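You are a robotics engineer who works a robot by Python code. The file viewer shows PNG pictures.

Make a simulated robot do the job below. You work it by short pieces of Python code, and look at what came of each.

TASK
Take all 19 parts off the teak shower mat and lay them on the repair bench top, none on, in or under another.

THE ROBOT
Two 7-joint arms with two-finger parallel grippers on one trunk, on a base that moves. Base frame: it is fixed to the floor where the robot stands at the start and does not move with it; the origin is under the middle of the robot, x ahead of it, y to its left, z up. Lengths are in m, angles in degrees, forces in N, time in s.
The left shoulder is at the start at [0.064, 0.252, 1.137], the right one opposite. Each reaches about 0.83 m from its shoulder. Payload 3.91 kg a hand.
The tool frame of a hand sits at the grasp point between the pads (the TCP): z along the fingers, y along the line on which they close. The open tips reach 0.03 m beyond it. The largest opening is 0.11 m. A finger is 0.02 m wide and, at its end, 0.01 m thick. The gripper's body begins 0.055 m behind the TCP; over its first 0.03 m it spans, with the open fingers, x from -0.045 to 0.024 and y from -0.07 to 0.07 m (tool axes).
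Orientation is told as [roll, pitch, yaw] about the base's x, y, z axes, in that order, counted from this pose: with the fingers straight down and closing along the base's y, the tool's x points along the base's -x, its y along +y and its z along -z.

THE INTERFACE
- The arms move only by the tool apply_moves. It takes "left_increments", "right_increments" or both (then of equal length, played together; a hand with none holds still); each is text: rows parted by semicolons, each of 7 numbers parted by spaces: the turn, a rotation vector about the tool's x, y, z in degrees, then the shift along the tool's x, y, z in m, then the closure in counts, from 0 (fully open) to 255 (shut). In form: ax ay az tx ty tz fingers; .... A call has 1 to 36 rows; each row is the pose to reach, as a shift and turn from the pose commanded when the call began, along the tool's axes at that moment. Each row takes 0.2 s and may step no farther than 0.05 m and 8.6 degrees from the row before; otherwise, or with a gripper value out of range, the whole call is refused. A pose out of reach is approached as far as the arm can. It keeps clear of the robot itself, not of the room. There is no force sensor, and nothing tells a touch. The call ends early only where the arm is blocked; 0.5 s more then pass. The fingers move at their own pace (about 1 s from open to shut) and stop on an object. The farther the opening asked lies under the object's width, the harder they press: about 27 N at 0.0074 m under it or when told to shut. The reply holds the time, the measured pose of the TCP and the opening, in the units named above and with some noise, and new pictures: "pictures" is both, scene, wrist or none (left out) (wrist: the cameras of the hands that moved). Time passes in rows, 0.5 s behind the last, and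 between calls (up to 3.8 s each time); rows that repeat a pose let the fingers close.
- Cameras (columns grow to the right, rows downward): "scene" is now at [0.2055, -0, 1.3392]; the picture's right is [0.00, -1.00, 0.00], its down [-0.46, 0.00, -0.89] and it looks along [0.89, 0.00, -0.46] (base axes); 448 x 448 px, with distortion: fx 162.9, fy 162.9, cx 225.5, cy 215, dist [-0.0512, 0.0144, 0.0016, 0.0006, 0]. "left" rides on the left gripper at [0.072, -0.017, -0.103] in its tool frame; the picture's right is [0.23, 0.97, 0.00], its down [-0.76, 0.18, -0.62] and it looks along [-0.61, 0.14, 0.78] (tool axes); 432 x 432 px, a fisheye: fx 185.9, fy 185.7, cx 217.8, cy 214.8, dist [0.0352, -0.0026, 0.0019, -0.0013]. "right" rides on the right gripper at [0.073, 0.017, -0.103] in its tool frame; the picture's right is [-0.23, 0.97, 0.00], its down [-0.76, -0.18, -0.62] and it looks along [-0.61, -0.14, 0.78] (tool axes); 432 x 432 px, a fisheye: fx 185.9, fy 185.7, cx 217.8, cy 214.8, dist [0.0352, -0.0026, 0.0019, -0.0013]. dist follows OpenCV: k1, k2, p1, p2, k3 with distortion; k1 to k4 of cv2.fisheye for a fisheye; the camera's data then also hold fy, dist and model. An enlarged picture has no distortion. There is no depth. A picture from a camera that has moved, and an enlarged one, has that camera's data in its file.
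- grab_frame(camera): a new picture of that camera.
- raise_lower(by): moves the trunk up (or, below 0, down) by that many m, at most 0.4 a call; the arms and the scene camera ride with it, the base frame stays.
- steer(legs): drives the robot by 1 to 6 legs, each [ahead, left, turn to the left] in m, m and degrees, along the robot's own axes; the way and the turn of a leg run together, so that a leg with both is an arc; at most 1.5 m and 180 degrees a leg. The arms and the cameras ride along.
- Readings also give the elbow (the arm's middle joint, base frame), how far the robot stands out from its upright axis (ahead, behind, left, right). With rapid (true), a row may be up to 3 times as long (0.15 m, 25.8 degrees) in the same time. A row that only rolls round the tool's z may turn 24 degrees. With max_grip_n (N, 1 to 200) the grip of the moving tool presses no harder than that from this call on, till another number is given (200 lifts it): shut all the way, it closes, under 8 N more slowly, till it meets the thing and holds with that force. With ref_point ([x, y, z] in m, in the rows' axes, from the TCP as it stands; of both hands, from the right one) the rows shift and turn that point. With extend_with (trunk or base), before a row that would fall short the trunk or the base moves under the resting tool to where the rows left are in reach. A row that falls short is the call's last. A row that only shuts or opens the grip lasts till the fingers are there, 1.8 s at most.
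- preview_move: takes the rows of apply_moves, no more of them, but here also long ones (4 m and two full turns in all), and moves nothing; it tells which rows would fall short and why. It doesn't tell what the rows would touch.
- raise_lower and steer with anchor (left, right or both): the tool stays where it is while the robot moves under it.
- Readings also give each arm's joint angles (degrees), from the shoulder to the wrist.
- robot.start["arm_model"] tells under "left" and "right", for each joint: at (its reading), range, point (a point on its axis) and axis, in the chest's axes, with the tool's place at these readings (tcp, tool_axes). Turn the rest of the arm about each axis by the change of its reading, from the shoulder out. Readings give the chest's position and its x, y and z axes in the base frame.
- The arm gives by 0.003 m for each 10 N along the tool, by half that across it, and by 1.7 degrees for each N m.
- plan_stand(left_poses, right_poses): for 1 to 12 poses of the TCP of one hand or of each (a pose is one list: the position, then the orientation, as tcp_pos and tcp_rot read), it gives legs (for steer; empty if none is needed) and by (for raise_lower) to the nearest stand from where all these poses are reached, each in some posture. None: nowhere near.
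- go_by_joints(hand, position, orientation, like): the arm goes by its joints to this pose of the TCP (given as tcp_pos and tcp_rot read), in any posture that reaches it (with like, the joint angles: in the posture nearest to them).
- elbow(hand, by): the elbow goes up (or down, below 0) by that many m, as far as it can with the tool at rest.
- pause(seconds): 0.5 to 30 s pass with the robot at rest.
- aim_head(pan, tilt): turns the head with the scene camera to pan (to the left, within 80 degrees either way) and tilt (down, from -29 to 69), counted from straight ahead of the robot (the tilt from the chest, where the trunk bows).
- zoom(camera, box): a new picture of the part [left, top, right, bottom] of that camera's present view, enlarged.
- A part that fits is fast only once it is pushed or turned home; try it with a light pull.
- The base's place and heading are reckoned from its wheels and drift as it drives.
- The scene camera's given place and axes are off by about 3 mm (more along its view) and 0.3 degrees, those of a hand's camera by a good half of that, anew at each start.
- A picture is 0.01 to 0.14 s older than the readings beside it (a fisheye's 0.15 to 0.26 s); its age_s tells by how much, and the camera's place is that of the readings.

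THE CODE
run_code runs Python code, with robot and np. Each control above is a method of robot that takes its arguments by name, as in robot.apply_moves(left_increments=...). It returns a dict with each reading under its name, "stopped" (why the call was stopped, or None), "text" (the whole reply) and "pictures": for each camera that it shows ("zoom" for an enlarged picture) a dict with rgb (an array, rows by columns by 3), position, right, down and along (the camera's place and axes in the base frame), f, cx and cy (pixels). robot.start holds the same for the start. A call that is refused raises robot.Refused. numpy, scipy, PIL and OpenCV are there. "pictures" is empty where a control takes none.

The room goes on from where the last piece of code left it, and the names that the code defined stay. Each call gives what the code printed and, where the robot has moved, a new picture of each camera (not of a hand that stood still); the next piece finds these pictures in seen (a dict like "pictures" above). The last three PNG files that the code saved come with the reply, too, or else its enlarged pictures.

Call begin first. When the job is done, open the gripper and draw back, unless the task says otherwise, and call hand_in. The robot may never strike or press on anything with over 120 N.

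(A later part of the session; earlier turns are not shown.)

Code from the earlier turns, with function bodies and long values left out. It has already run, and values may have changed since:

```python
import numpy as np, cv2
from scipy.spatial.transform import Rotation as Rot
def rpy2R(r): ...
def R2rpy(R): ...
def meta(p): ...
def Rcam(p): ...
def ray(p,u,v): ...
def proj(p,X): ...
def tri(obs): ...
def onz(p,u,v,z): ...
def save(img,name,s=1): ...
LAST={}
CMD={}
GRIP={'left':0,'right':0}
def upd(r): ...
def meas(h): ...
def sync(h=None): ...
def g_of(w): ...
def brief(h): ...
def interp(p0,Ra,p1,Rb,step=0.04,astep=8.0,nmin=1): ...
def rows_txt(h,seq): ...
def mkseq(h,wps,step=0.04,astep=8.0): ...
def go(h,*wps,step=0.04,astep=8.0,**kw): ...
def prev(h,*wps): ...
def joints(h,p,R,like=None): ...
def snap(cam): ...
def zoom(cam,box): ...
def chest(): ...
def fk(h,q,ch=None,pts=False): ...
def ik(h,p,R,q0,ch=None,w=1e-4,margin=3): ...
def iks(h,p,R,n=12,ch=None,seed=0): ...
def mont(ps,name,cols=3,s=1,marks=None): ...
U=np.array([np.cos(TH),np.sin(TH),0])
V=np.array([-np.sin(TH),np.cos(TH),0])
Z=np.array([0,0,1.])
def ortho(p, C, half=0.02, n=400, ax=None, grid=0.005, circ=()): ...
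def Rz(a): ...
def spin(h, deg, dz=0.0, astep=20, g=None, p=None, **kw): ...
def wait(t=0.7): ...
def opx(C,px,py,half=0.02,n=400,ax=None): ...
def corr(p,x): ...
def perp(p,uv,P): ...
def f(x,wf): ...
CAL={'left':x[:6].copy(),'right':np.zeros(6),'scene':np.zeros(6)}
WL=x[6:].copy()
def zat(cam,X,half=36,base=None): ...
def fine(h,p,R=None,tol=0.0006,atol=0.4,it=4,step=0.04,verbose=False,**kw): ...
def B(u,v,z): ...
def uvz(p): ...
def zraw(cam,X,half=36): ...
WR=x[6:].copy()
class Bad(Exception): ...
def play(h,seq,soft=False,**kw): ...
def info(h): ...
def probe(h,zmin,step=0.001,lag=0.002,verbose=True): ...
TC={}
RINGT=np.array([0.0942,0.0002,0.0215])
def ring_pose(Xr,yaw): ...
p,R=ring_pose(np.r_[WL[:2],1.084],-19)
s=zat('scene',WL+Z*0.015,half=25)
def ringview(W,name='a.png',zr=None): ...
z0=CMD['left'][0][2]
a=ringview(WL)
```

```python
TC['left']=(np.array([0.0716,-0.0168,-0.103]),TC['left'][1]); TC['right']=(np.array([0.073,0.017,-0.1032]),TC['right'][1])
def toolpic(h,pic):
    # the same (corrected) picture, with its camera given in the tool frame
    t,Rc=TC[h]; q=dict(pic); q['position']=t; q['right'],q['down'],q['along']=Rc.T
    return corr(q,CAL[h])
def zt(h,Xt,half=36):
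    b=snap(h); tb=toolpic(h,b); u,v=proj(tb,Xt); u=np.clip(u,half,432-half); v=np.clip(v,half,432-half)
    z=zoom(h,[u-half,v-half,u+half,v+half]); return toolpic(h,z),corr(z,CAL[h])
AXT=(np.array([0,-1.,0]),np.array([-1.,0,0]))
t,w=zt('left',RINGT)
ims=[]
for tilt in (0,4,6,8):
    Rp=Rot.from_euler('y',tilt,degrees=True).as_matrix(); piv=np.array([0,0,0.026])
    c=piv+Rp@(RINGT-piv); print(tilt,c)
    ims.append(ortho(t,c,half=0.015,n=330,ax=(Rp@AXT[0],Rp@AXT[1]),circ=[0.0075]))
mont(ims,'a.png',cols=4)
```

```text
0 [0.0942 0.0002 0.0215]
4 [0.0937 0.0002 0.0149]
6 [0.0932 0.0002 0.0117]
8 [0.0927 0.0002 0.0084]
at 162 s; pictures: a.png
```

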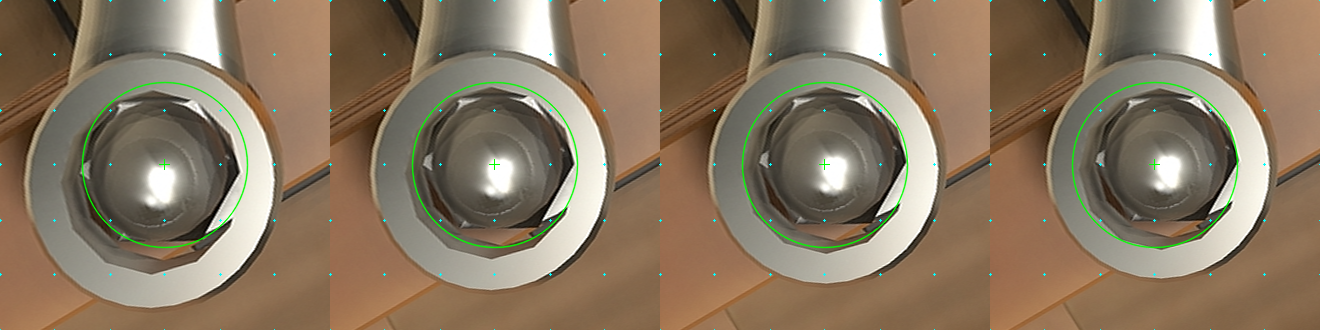

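```python
Rs=rpy2R([0,-55,11+60])
wp=[dict(p=B(0.56,-0.05,1.15),R=rpy2R([0,-25,40])),dict(p=B(0.575,0.13,1.075),R=Rs)]
print(prev('right',*wp))
q,e=ik('right',wp[1]['p'],Rs,np.array(LAST['right_joint angles'])); print(np.round(q),e,[uvz(x) for x in fk('right',q,pts=True)[2][3:6]])
print('cam',uvz(wp[1]['p']+Rs@TC['right'][0]), 'chest',uvz(LAST['chest position']), 'scene', uvz(snap('scene')['position']))
```

```text
right hand would fall short: row 2, 3, 4 (row 2: joint 4 at its end (1 is at the shoulder); short by 0.046 m and 13.0 degrees; no clear posture reaches the last pose from here; it does with the base -0.071 m ahead and 0.071 to the left; it does with the tool turned by [-28.0, 10.0, 0.0] degrees about the base axes; with extend_with the robot looks for a place from which the rows are in reach)
[ 136.   45. -134.  141. -148.   15. -108.] 0.0519795053322572 [array([ 0.5253, -0.2727,  1.3364]), array([ 0.5587, -0.189 ,  1.2869]), array([ 0.5659, -0.0074,  1.1838])]
cam [0.4971 0.029  1.0744] chest [0.2829 0.2016 1.2315] scene [0.4147 0.2011 1.4241]
at 162 s; pictures: scene
```

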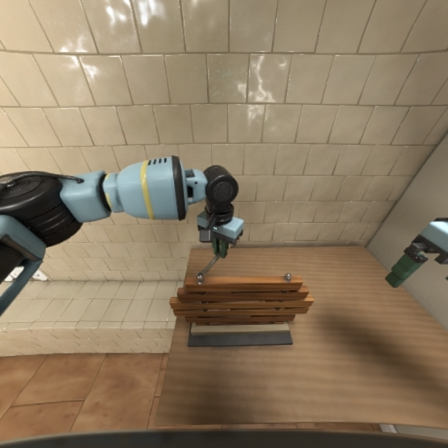

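```python
PIV=np.array([0,0,0.026]); RING0=np.array([0.0942,0.0002,0.0215]); TILT=7.0
def sp_frame():
    Rp=Rot.from_euler('y',TILT,degrees=True).as_matrix(); return Rp,PIV+Rp@(RING0-PIV)
def ring_pose(Xr,yaw):
    Rp,c=sp_frame(); R=rpy2R([0,0,yaw])@Rp.T; return Xr-R@c,R
def ring_now(cmd=False):
    Rp,c=sp_frame(); p,R=CMD['left'] if cmd else meas('left'); return p+R@c
def ring_go(Xr,yaw,n=1,**kw):
    Rp,c=sp_frame(); X0=ring_now(True); y0=R2rpy(CMD['left'][1]@Rp)[2]; dy=(yaw-y0+180)%360-180
    n=int(max(n,np.ceil(abs(dy)/kw.pop('astep',6)),np.ceil(np.linalg.norm(Xr-X0)/kw.pop('step',0.02))))
    return play('left',[(*ring_pose(X0+(Xr-X0)*i/n,y0+dy*i/n),GRIP['left']) for i in range(1,n+1)],**kw)
def ringview(W,name='a.png',zh=0.010):
    Rp,c=sp_frame(); t,a=zt('left',c); s=zat('scene',W+Z*0.012,half=20)
    # tool pose that belongs to this picture
    Rt=Rcam(a)@Rcam(t).T; pt=a['position']-Rt@t['position']; rc=pt+Rt@c
    print('ring rel',np.round((uvz(rc)-uvz(W))*1000,1),'cmd',np.round((uvz(ring_now(True))-uvz(W))*1000,1),'spanner rpy',np.round(R2rpy(Rt@Rp),1),LAST['left_opening'])
    mont([ortho(a,rc,half=0.015,n=448,circ=[0.0075]),ortho(a,np.r_[rc[:2],W[2]+zh],half=0.015,n=448,circ=[0.0075]),s],name)
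    return a
go('left',dict(d=Z*0.02),step=0.007)
p,R=ring_pose(np.r_[WL[:2],1.095]+0.001*U+0.001*V,-19); go('left',dict(p=p,R=R,n=3))
ring_go(np.r_[WL[:2],1.095]+0.001*U+0.001*V,11)
ring_go(np.r_[WL[:2],1.080]+0.001*U+0.001*V,11,step=0.005); wait()
a=ringview(WL)
```

```text
ring rel [ 1.2  0.  24.2] cmd [ 1.   1.  25.3] spanner rpy [ 0.3 -0.1 10.8] 0.0133
at 167 s; pictures: scene, left, a.png
```

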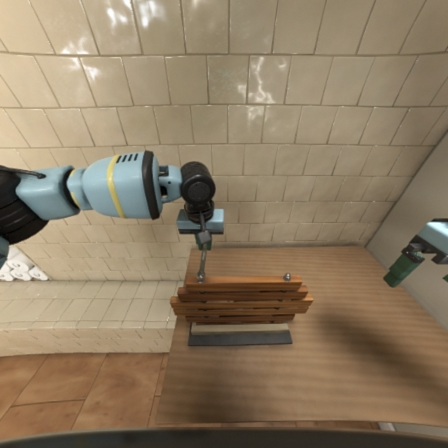

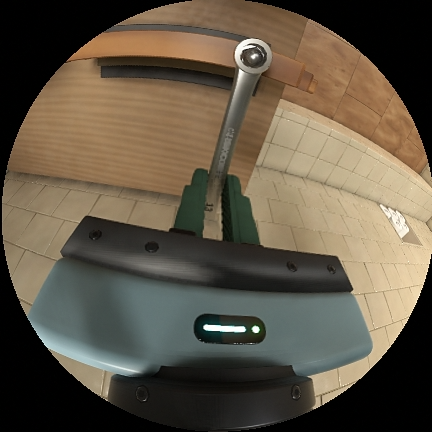

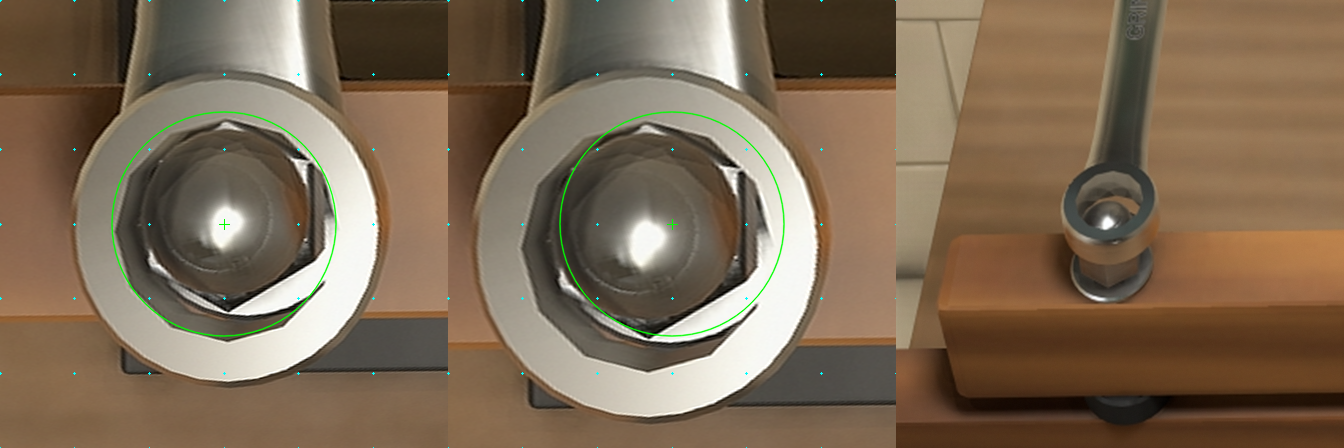

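```python
def ring_d(du=0,dv=0,dz=0,dyaw=0,**kw):
    Rp,c=sp_frame(); y0=R2rpy(CMD['left'][1]@Rp)[2]
    return ring_go(ring_now(True)+(du*U+dv*V+dz*Z)/1000,y0+dyaw,**kw)
ring_d(dv=1.5); ring_d(dz=-4,n=2); wait()
a=ringview(WL)
```

```text
ring rel [ 0.7  0.7 21.5] cmd [ 1.   2.5 21.3] spanner rpy [ 0.1 -0.3 10.9] 0.0133
at 169 s; pictures: scene, a.png
```

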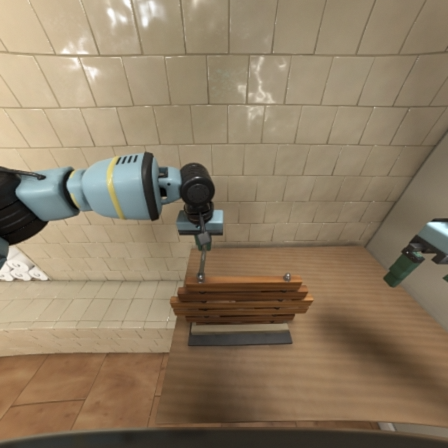

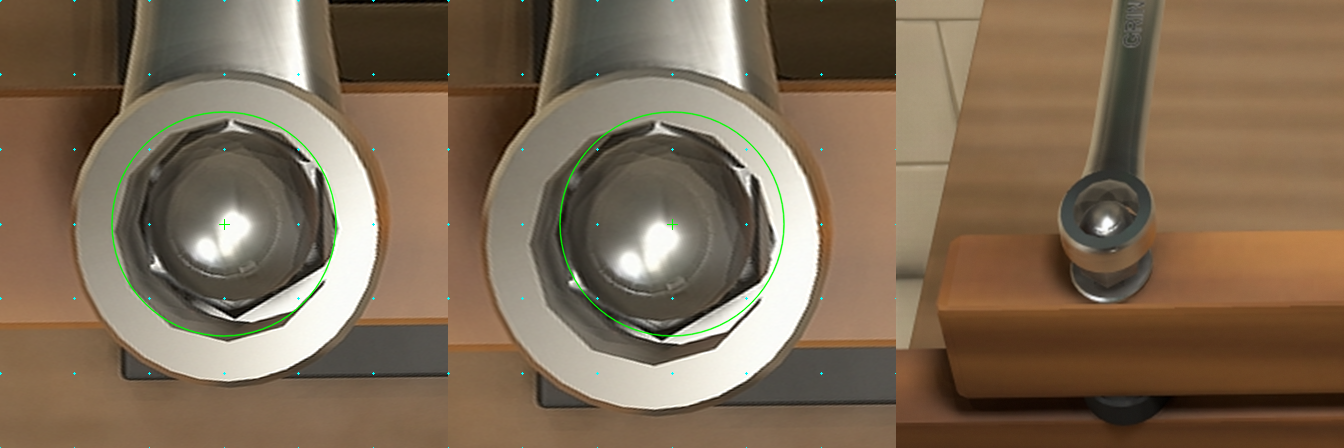

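```python
ring_d(dv=0.9,dyaw=0.5); ring_d(dz=-2.5,n=2); wait()
a=ringview(WL,'a.png')
ring_d(dz=-1,dyaw=2); ring_d(dz=-1,dyaw=-4); ring_d(dz=-0.5,dyaw=2); wait()
a=ringview(WL,'b.png')
```

```text
ring rel [ 0.4  1.  18.1] cmd [ 1.   3.4 18.8] spanner rpy [ 0.1 -0.3 11.3] 0.0133
ring rel [-0.2  2.  14.9] cmd [ 1.   3.4 16.3] spanner rpy [-0.  -0.4 11.4] 0.0133
at 174 s; pictures: scene, left, a.png, b.png
```

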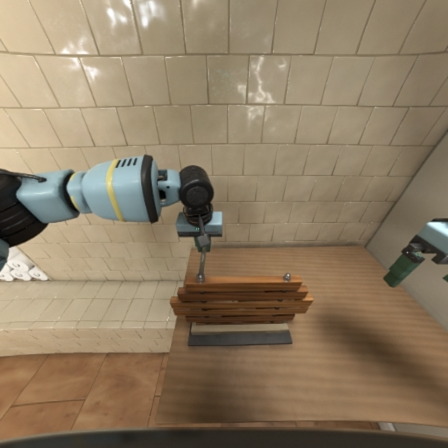

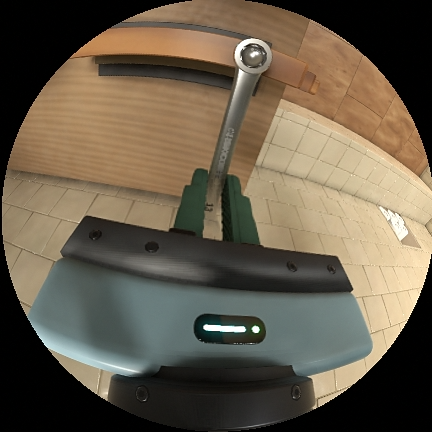

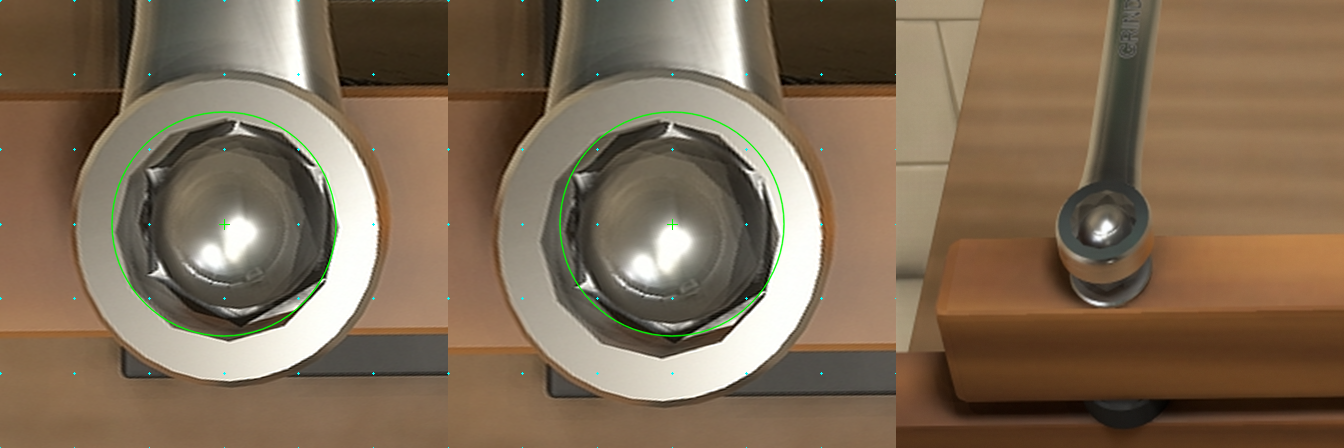

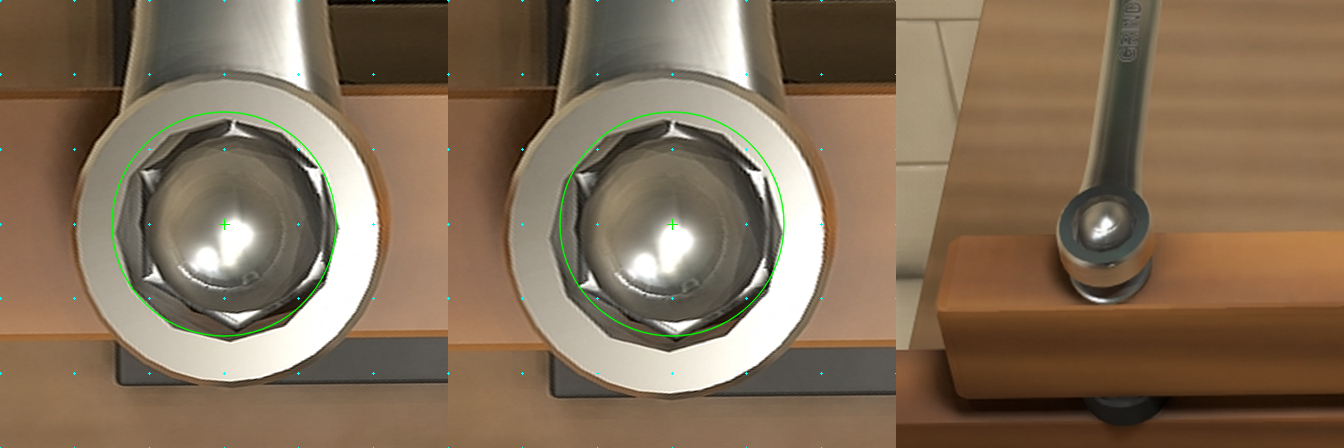

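```python
ring_d(dz=-2,dyaw=1,dv=-0.4); ring_d(dz=-2,dyaw=-2); ring_d(dz=-1.8,dyaw=1); wait()
a=ringview(WL,'a.png'); info('left')
```

```text
ring rel [1.1 2.4 8.8] cmd [ 1.   3.  10.5] spanner rpy [ 0.1 -0.5 11.4] 0.0133
left uvz [0.7518 0.2627 1.0853] rot [0.0, -7.5, 11.2] open 0.0133 elb [0.6134 0.5488 1.3008] q [ 120.   22. -100.   97.   96.  -82.   75.] t 175.9
at 176 s; pictures: scene, left, a.png
```

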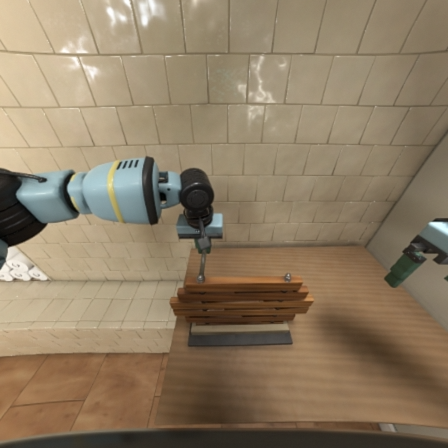

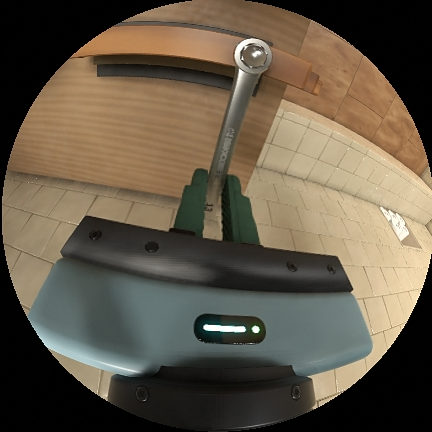

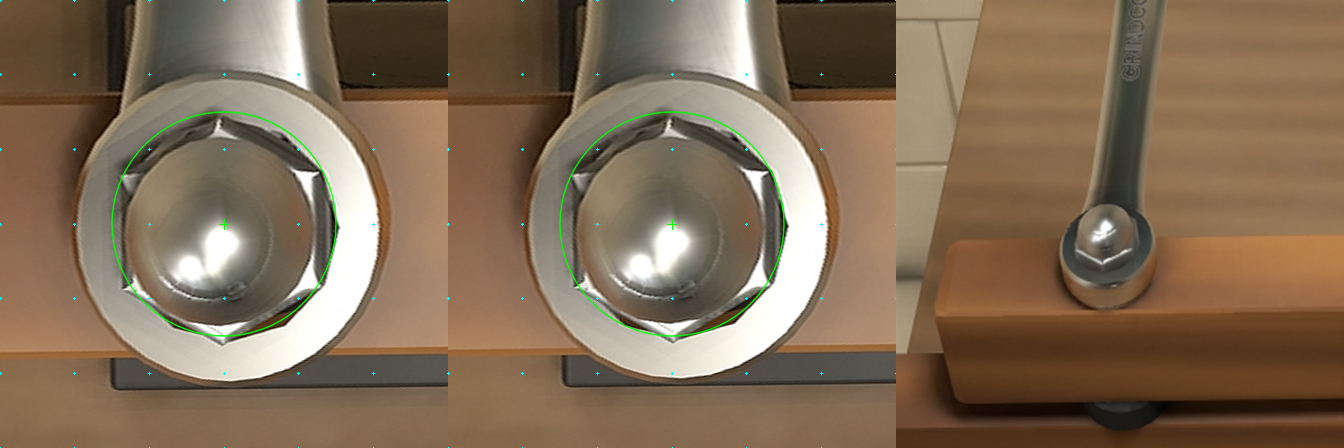

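```python
for i in range(4):
    ring_d(dyaw=5,n=3); 
    print(np.round((uvz(ring_now())-uvz(WL))*1000,1),np.round((meas('left')[0]-CMD['left'][0])*1000,1),LAST['left_tcp_rot'],np.round(R2rpy(CMD['left'][1]),1),LAST['left_opening'])
wait(); a=ringview(WL,'a.png')
```

```text
[-0.2  1.5  9.3] [-0.7 -3.1 -0.1] [-0.2, -7.7, 15.6] [ 0.  -7.  16.5] 0.0133
[-0.8 -0.3  7.9] [-0.9 -4.8 -2. ] [-0.3, -7.4, 20.7] [ 0.  -7.  21.5] 0.0134
[1.8 1.3 8.8] [ 0.9 -1.5 -1.1] [-0.4, -7.4, 26.5] [-0.  -7.  26.5] 0.0133
[0.3 1.  8.2] [-0.2 -2.5 -1.8] [-0.2, -7.3, 31.2] [ 0.  -7.  31.5] 0.0133
ring rel [0.2 1.3 9.4] cmd [ 1.   3.  10.5] spanner rpy [-0.2 -0.2 31.3] 0.0133
at 181 s; pictures: scene, left, a.png
```

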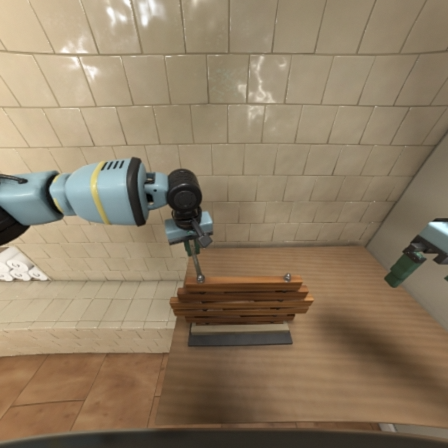

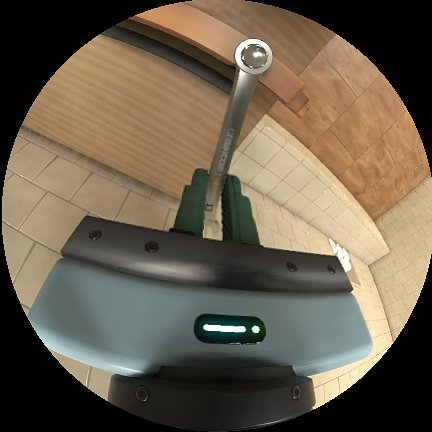

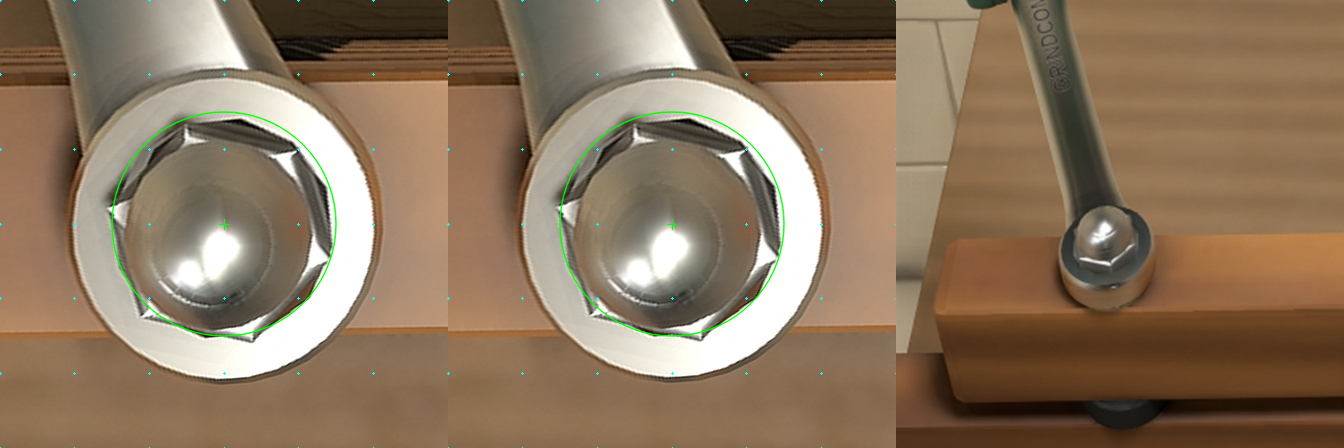

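```python
ring_d(dv=-1,du=-0.3)
for i in range(4):
    ring_d(dyaw=20,n=6,dz=0.1); 
    print(np.round((uvz(ring_now())-uvz(WL))*1000,1),np.round((meas('left')[0]-CMD['left'][0])*1000,1),LAST['left_tcp_rot'],np.round(R2rpy(CMD['left'][1]),1),LAST['left_opening'],LAST['left_joint angles'])
ring_d(dyaw=-2); wait(); a=ringview(WL,'a.png')
```

```text
[-0.6  2.   8.4] [-0.8 -0.9 -1.4] [-0.3, -7.5, 51.0] [ 0.  -7.  51.5] 0.0133 [122.7, 29.2, -103.4, 105.4, 96.5, -84.4, 114.5]
[1.3 2.2 9.4] [ 0.3  0.3 -0.7] [-0.2, -7.4, 71.6] [ 0.  -7.  71.5] 0.0133 [124.9, 32.4, -105.1, 110.4, 98.8, -85.6, 135.9]
[1.  3.1 9.3] [ 0.7  1.  -0.9] [-0.2, -7.4, 91.1] [ 0.  -7.  91.5] 0.0133 [126.0, 34.7, -105.5, 115.6, 101.0, -86.6, 158.0]
[ 0.1  1.9 10.1] [-0.3 -0.2 -0.5] [-0.4, -7.2, 111.3] [  0.   -7.  111.5] 0.0133 [149.9, 24.3, -132.4, 120.5, 118.5, -63.6, 172.6]
ring rel [2.2 0.5 9.6] cmd [ 0.7  2.  10.9] spanner rpy [ -0.3  -0.  109.6] 0.0133
at 189 s; pictures: scene, left, a.png
```

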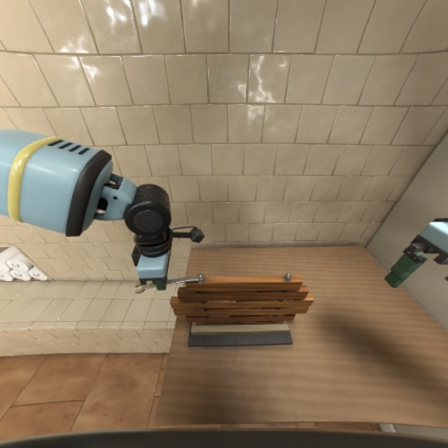

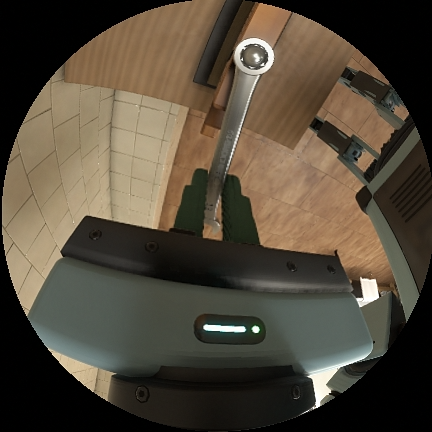

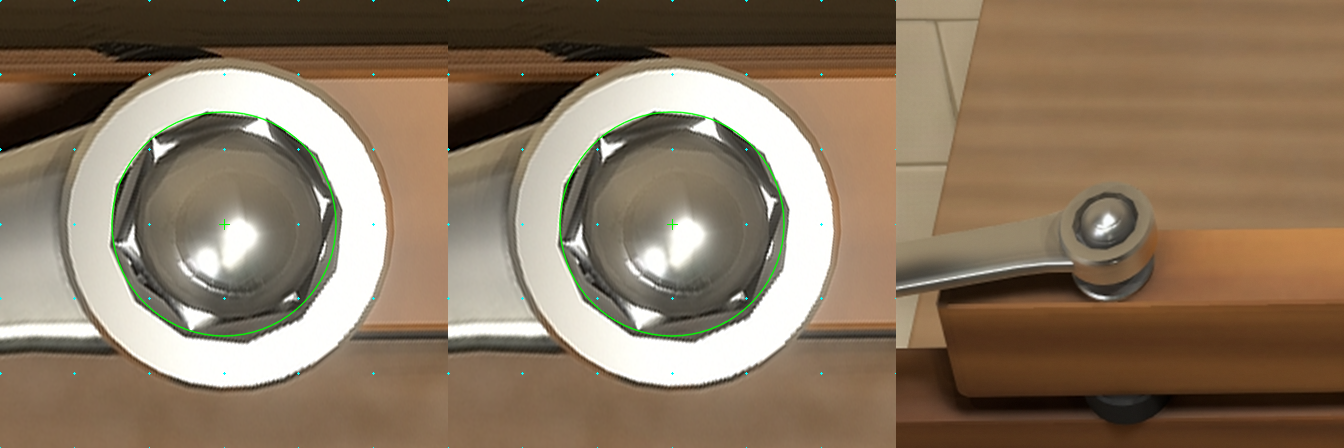

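```python
ring_d(dyaw=1); ring_d(dz=22,step=0.003); ring_d(dz=15); wait()
Rp,c=sp_frame(); t,w=zt('left',c)
def tiltview(t,tl,name='a.png'):
    ims=[]
    for tilt in tl:
        Rp=Rot.from_euler('y',tilt,degrees=True).as_matrix(); c=PIV+Rp@(RING0-PIV)
        ims.append(ortho(t,c,half=0.015,n=330,ax=(Rp@AXT[0],Rp@AXT[1]),circ=[0.0074]))
    mont(ims,name,cols=4)
tiltview(t,(5,7,9,11)); info('left')
```

```text
left uvz [0.6456 0.3515 1.1203] rot [-0.3, -7.1, 110.4] open 0.0133 elb [0.5251 0.577  1.4451] q [ 154.   26. -130.  119.  123.  -68.  168.] t 193.2
at 193 s; pictures: scene, left, a.png
```

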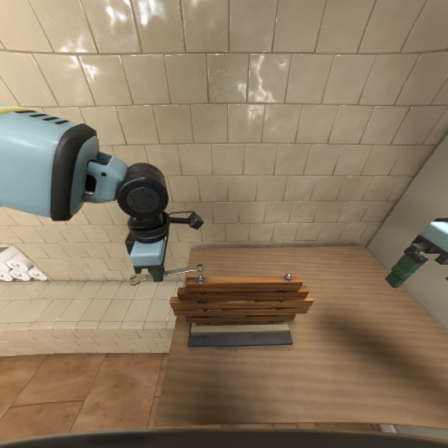

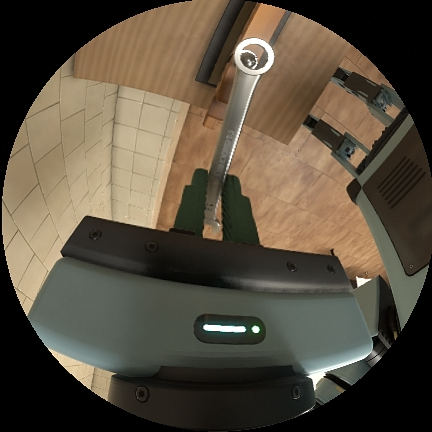

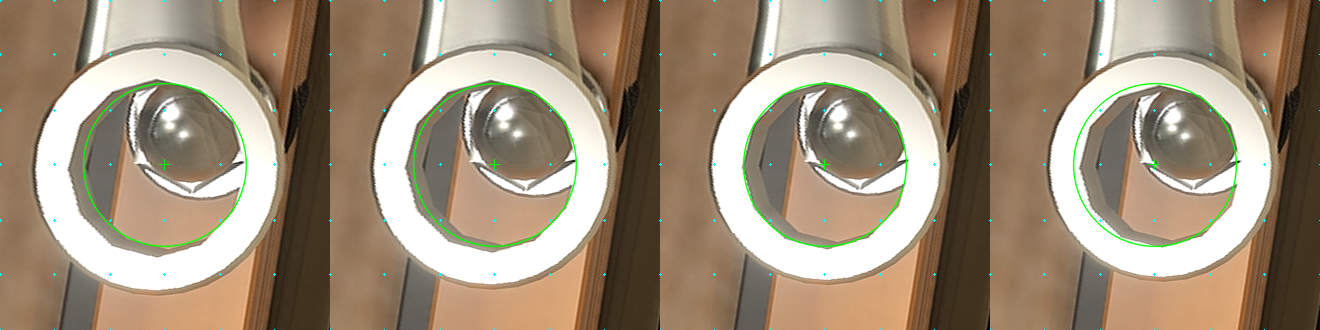

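```python
TILT=9.0
go('left',dict(p=B(0.68,0.28,1.15)))
Rp,c=sp_frame(); y0=R2rpy(CMD['left'][1]@Rp)[2]
go('left',dict(R=ring_pose(WL,y0)[1]))
spin('left',-229-y0,astep=8); info('left')
upd(robot.elbow(hand='left',by=-0.08)); info('left')
Xr=np.r_[WR[:2],1.10]
print(prev('left',dict(zip(('p','R'),ring_pose(Xr,131))),dict(zip(('p','R'),ring_pose(Xr-Z*0.035,131))),dict(zip(('p','R'),ring_pose(Xr-Z*0.035,180))),dict(zip(('p','R'),ring_pose(Xr-Z*0.035,230)))))
```

```text
left uvz [0.6793 0.2795 1.148 ] rot [-0.2, -9.0, 131.0] open 0.0133 elb [0.6143 0.5474 1.2947] q [ 117.   22.  -86.  101.  106. -105. -159.] t 206.7
left uvz [0.6785 0.2785 1.1492] rot [-0.2, -8.9, 131.0] open 0.0133 elb [0.6252 0.5393 1.2464] q [ 108.   20.  -74.  101.   99. -114. -157.] t 207.7
left hand would fall short: row 7 (row 7: the arm would meet the robot's body; short by 0.024 m and 16.0 degrees; no clear posture reaches the last pose from here; it does with the base -0.071 m ahead and -0.071 to the left; it does with the tool turned by [-10.0, -11.0, 2.0] degrees about the base axes; with extend_with the robot looks for a place from which the rows are in reach)
at 208 s; pictures: scene, left
```

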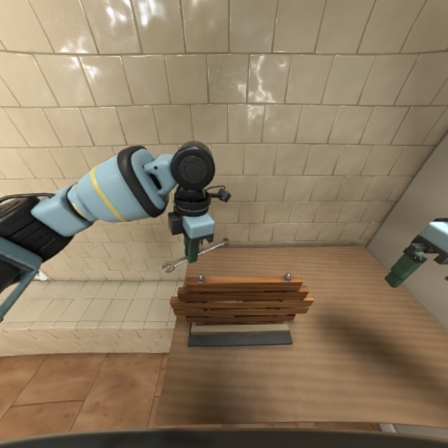

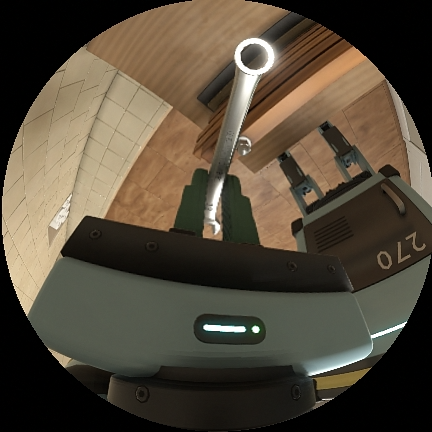

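```python
ring_go(np.r_[WR[:2],1.10],131,step=0.03); ring_go(np.r_[WR[:2],1.082],131,step=0.006); wait()
a=ringview(WR); info('left')
```

```text
ring rel [-0.8 -2.2 26.6] cmd [ 0.   0.  27.8] spanner rpy [ -0.3   0.2 131.1] 0.0133
left uvz [0.6149 0.1184 1.1013] rot [-0.2, -9.0, 130.9] open 0.0133 elb [0.629  0.3999 1.2727] q [ 113.   -4.  -87.   91.  103. -100. -144.] t 211.1
at 211 s; pictures: scene, left, a.png
```

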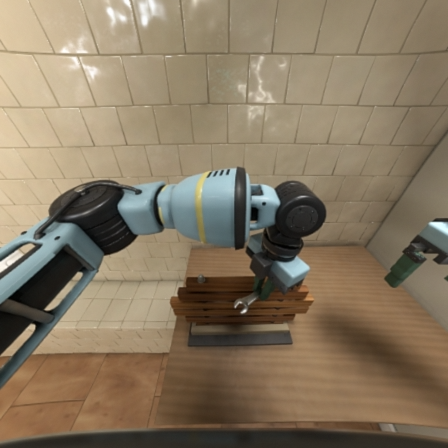

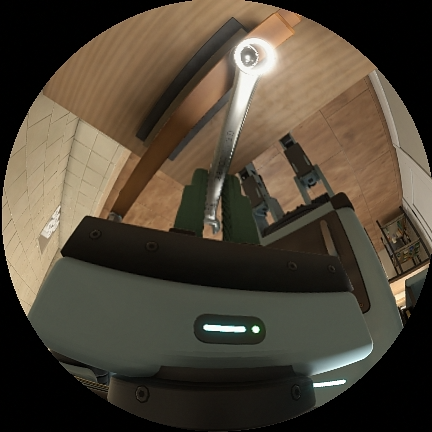

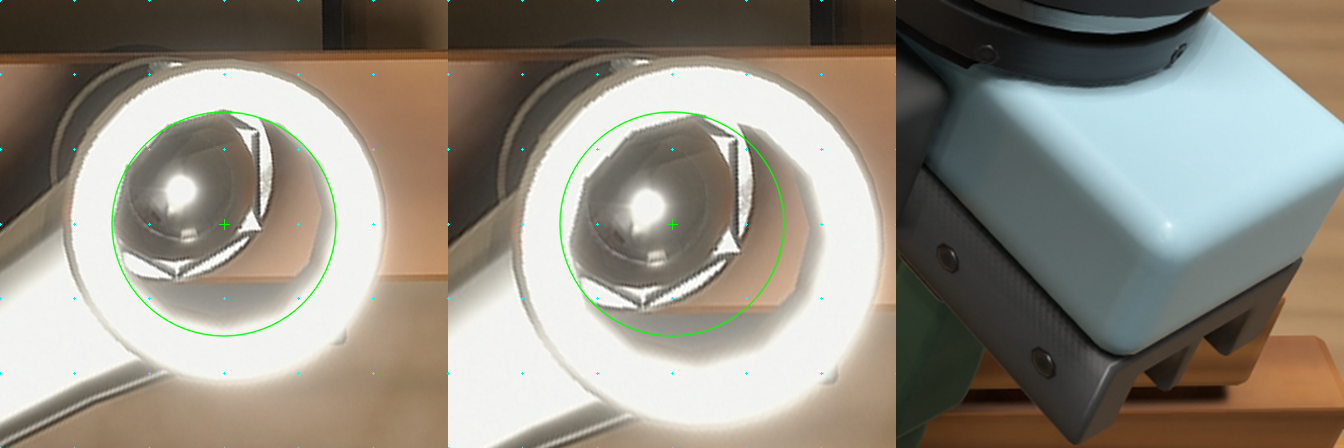

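```python
ring_d(du=2.3,dv=2.2,dyaw=1); ring_d(dz=-5.5,n=3); wait(); a=ringview(WR)
```

```text
ring rel [ 1.9 -0.9 20.8] cmd [ 2.3  2.2 22.3] spanner rpy [ -0.2   0.1 132.1] 0.0133
at 214 s; pictures: scene, left, a.png
```

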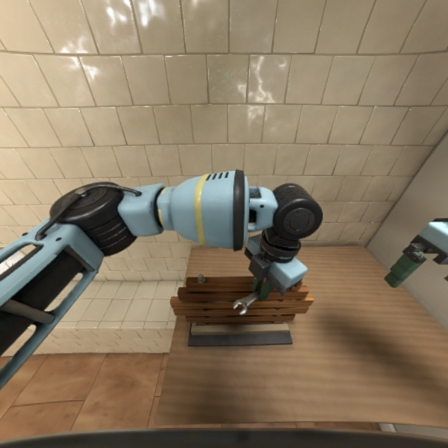

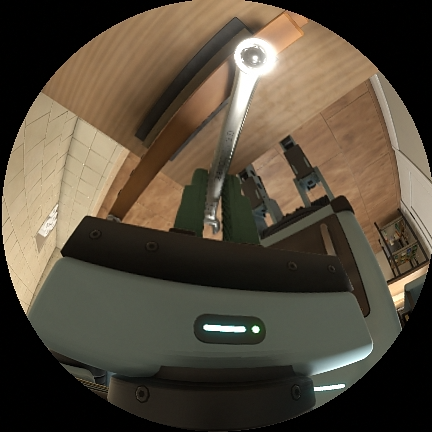

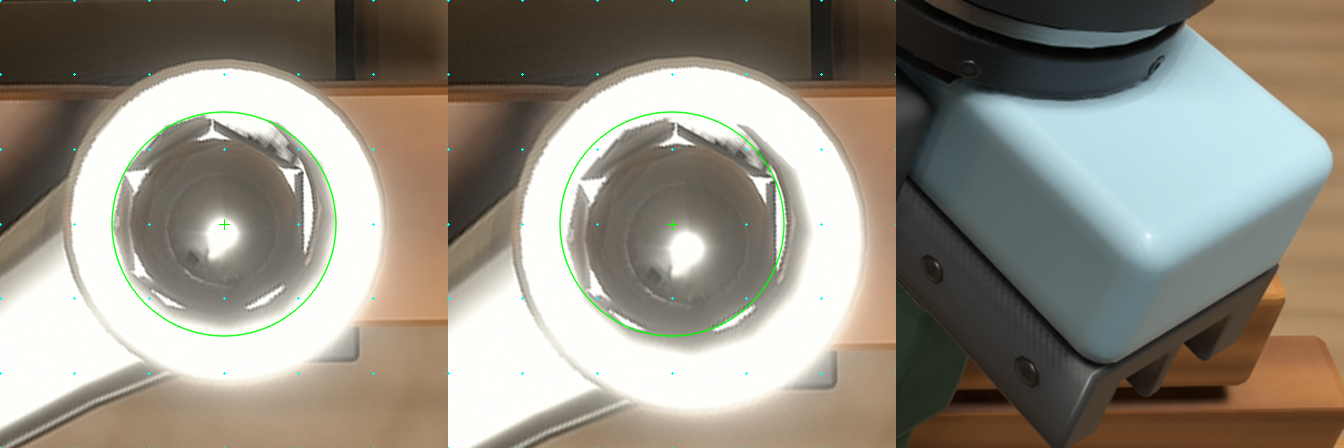

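```python
ring_d(du=-0.9,dv=-0.3); ring_d(dz=-2.5,n=2)
ring_d(dz=-1,dyaw=2); ring_d(dz=-1,dyaw=-4); ring_d(dz=-1,dyaw=2); wait()
a=ringview(WR)
```

```text
ring rel [ 1.4 -0.6 16.4] cmd [ 1.4  1.9 16.8] spanner rpy [ -0.2   0.1 131.9] 0.0133
at 217 s; pictures: scene, left, a.png
```

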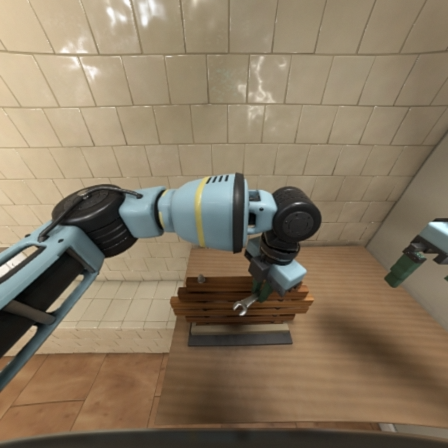

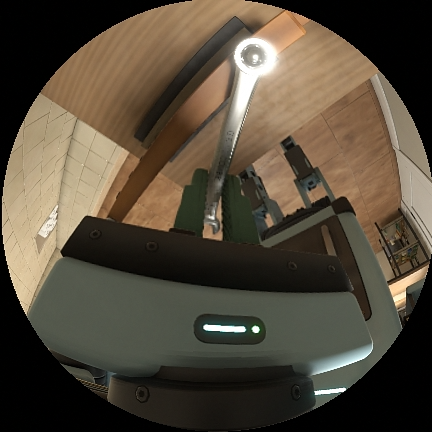

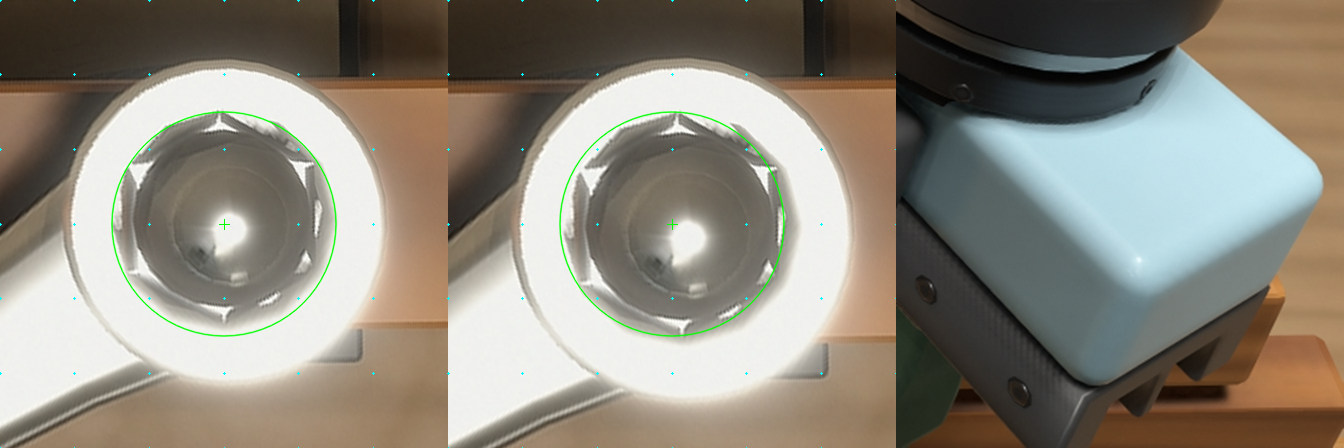

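```python
ring_d(dz=-2,dyaw=1,dv=-0.3); ring_d(dz=-2,dyaw=-2); ring_d(dz=-2,dyaw=1); wait()
a=ringview(WR); info('left')
```

```text
ring rel [ 2.1 -0.   9.2] cmd [ 1.4  1.6 10.8] spanner rpy [ -0.2  -0.1 132.3] 0.0133
left uvz [0.6163 0.1189 1.0836] rot [-0.2, -9.2, 132.1] open 0.0133 elb [0.6303 0.4033 1.2681] q [ 112.   -4.  -89.   92.  102.  -98. -143.] t 220.1
at 220 s; pictures: scene, left, a.png
```

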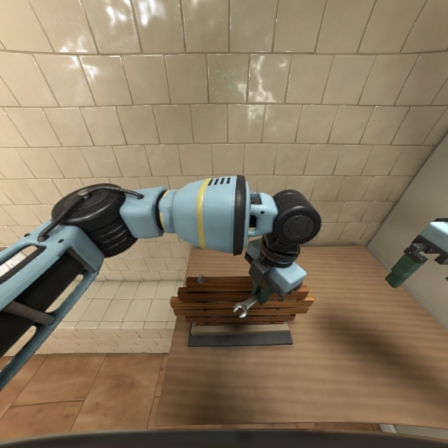

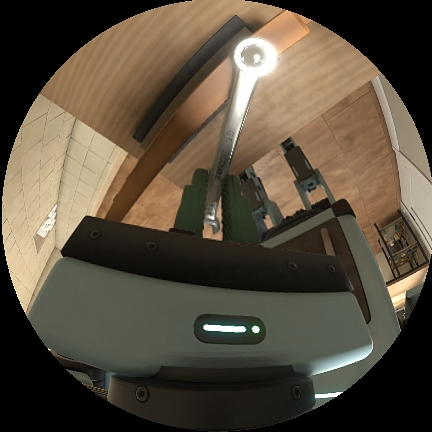

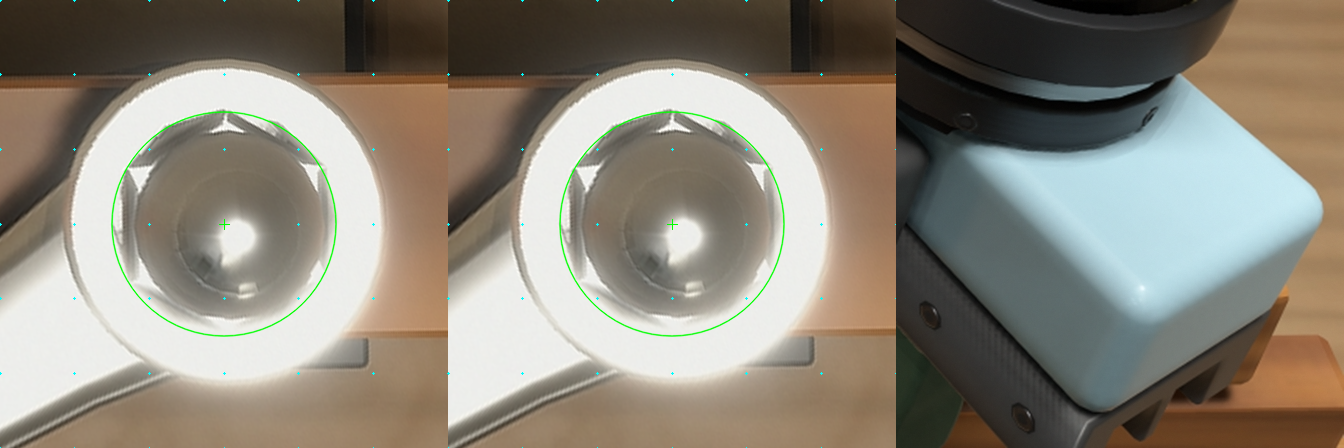

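```python
for i in range(4):
    ring_d(dyaw=5,n=3); 
    print(np.round((uvz(ring_now())-uvz(WR))*1000,1),np.round((meas('left')[0]-CMD['left'][0])*1000,1),LAST['left_tcp_rot'],np.round(R2rpy(CMD['left'][1]),1),LAST['left_opening'])
wait(); a=ringview(WR,'a.png')
print(prev('left',*[dict(zip(('p','R'),ring_pose(ring_now(True),y))) for y in range(160,221,5)]))
```

```text
[0.3 1.5 9.3] [-0.1  0.5 -1. ] [-0.5, -9.3, 136.2] [  0.  -9. 137.] 0.0134
[-0.2 -0.1  8.6] [-0.8 -1.3 -2.4] [-0.2, -8.9, 141.5] [  0.  -9. 142.] 0.0133
[ 0.   0.8 10.1] [-0.5 -0.3 -0.4] [-0.5, -9.2, 146.3] [  0.  -9. 147.] 0.0134
[-1.1  0.6  9.9] [-1.9 -0.7 -1.2] [-0.6, -8.8, 151.4] [  0.  -9. 152.] 0.0134
ring rel [ 1.9  1.2 10.1] cmd [ 1.4  1.6 10.8] spanner rpy [ -0.5   0.1 151.5] 0.0134
left hand would fall short: row 12, 13 (row 12: the arm would meet the robot's body; short by 0.008 m and 5.0 degrees; no clear posture reaches the last pose from here; it does with the base -0.071 m ahead and -0.071 to the left; it does with the tool turned by [-11.0, -9.0, 2.0] degrees about the base axes; with extend_with the robot looks for a place from which the rows are in reach)
at 225 s; pictures: scene, left, a.png
```

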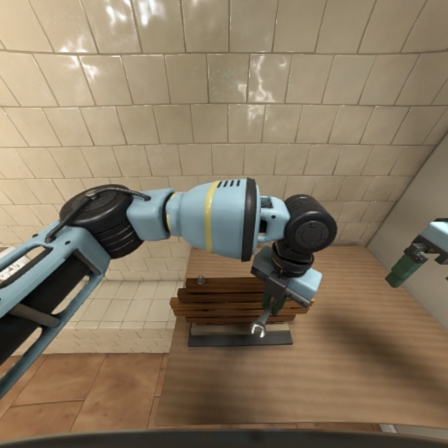

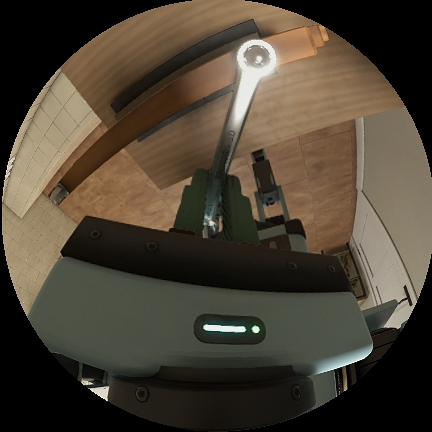

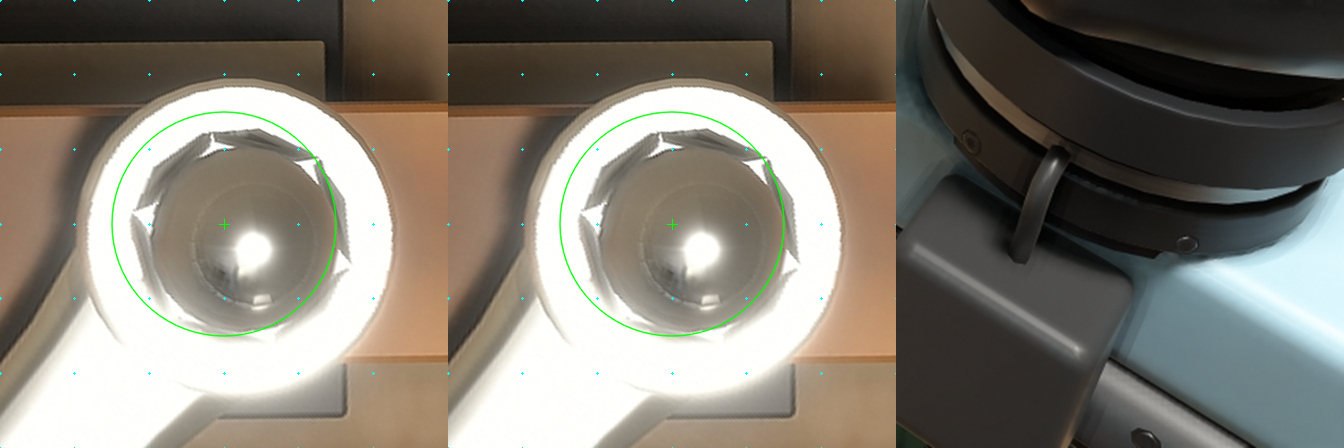

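```python
for d in (18,18,17):
    ring_d(dyaw=d,n=6,dz=0.05); 
    print(np.round((uvz(ring_now())-uvz(WR))*1000,1),np.round((meas('left')[0]-CMD['left'][0])*1000,1),LAST['left_tcp_rot'],np.round(R2rpy(CMD['left'][1]),1),LAST['left_opening'],LAST['left_joint angles'])
ring_d(dyaw=-2); wait(); a=ringview(WR,'a.png')
```

```text
[ 0.9  0.2 10.1] [-0.3 -1.3 -1.3] [-0.2, -8.6, 169.9] [  0.  -9. 170.] 0.0133 [112.0, -8.8, -88.7, 90.1, 105.2, -92.2, -101.8]
[-0.1 -1.   8.2] [-1.1 -2.6 -3. ] [0.1, -8.8, -172.2] [   0.   -9. -172.] 0.0133 [112.7, -12.0, -89.1, 86.5, 106.2, -88.8, -84.7]
[ 0.7 -1.2  9.5] [-0.2 -2.9 -1.9] [0.1, -8.7, -155.0] [   0.   -9. -155.] 0.0133 [113.4, -15.3, -90.1, 81.6, 106.6, -85.7, -69.4]
ring rel [3.7 1.2 9. ] cmd [ 1.4  1.6 10.9] spanner rpy [   0.1    0.5 -157. ] 0.0133
at 231 s; pictures: scene, left, a.png
```

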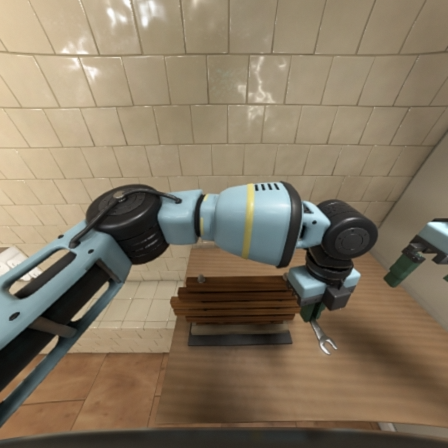

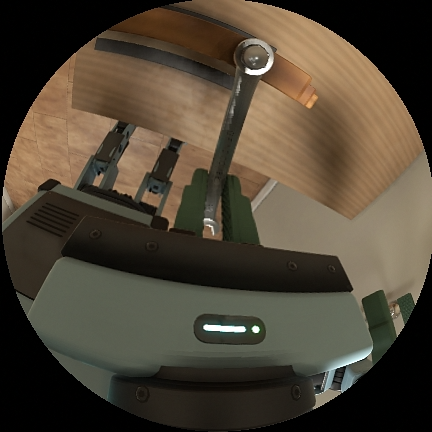

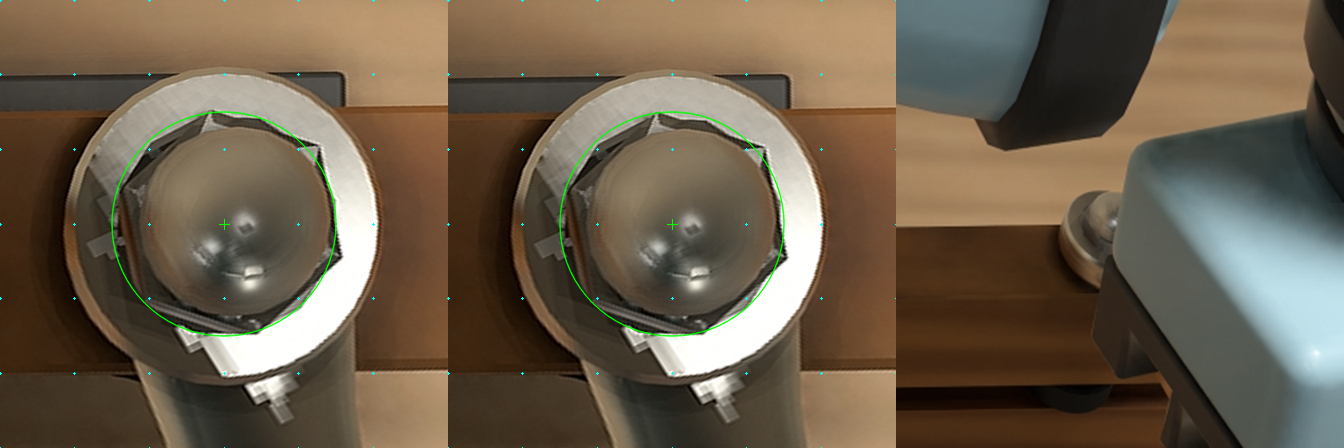

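```python
ring_d(dz=22,step=0.003); ring_d(dz=25); 
go('left',dict(p=B(0.62,0.25,1.15)),step=0.03); go('left',dict(p=B(0.66,0.50,1.15)),step=0.03); spin('left',168,astep=8); info('left')
sync('right')
go('right',dict(p=B(0.64,-0.05,1.14),R=rpy2R([0,0,11]),g=g_of(0.032)),dict(p=np.r_[WR[:2],1.115])); info('right')
wait(); a=zat('right',WR+Z*0.005); Rp,c=sp_frame(); t,w=zt('left',c); tiltview(t,(7,8,9,10),'b.png')
mont([ortho(a,WR,circ=[0.009]),ortho(a,WR+Z*0.01,circ=[0.0075])],'a.png')
```

```text
left uvz [0.6604 0.4969 1.1495] rot [0.3, -9.3, 10.7] open 0.0133 elb [0.4567 0.7447 1.277 ] q [121.  66. -88. 125.  97. -95.  59.] t 243.6
right uvz [0.6593 0.0402 1.1152] rot [0.0, 0.3, 11.3] open 0.0322 elb [ 0.5707 -0.2448  1.2427] q [ 107.   41.  -77.  118.  -82.  102. -102.] t 245.6
at 246 s; pictures: scene, right, left, b.png, a.png
```

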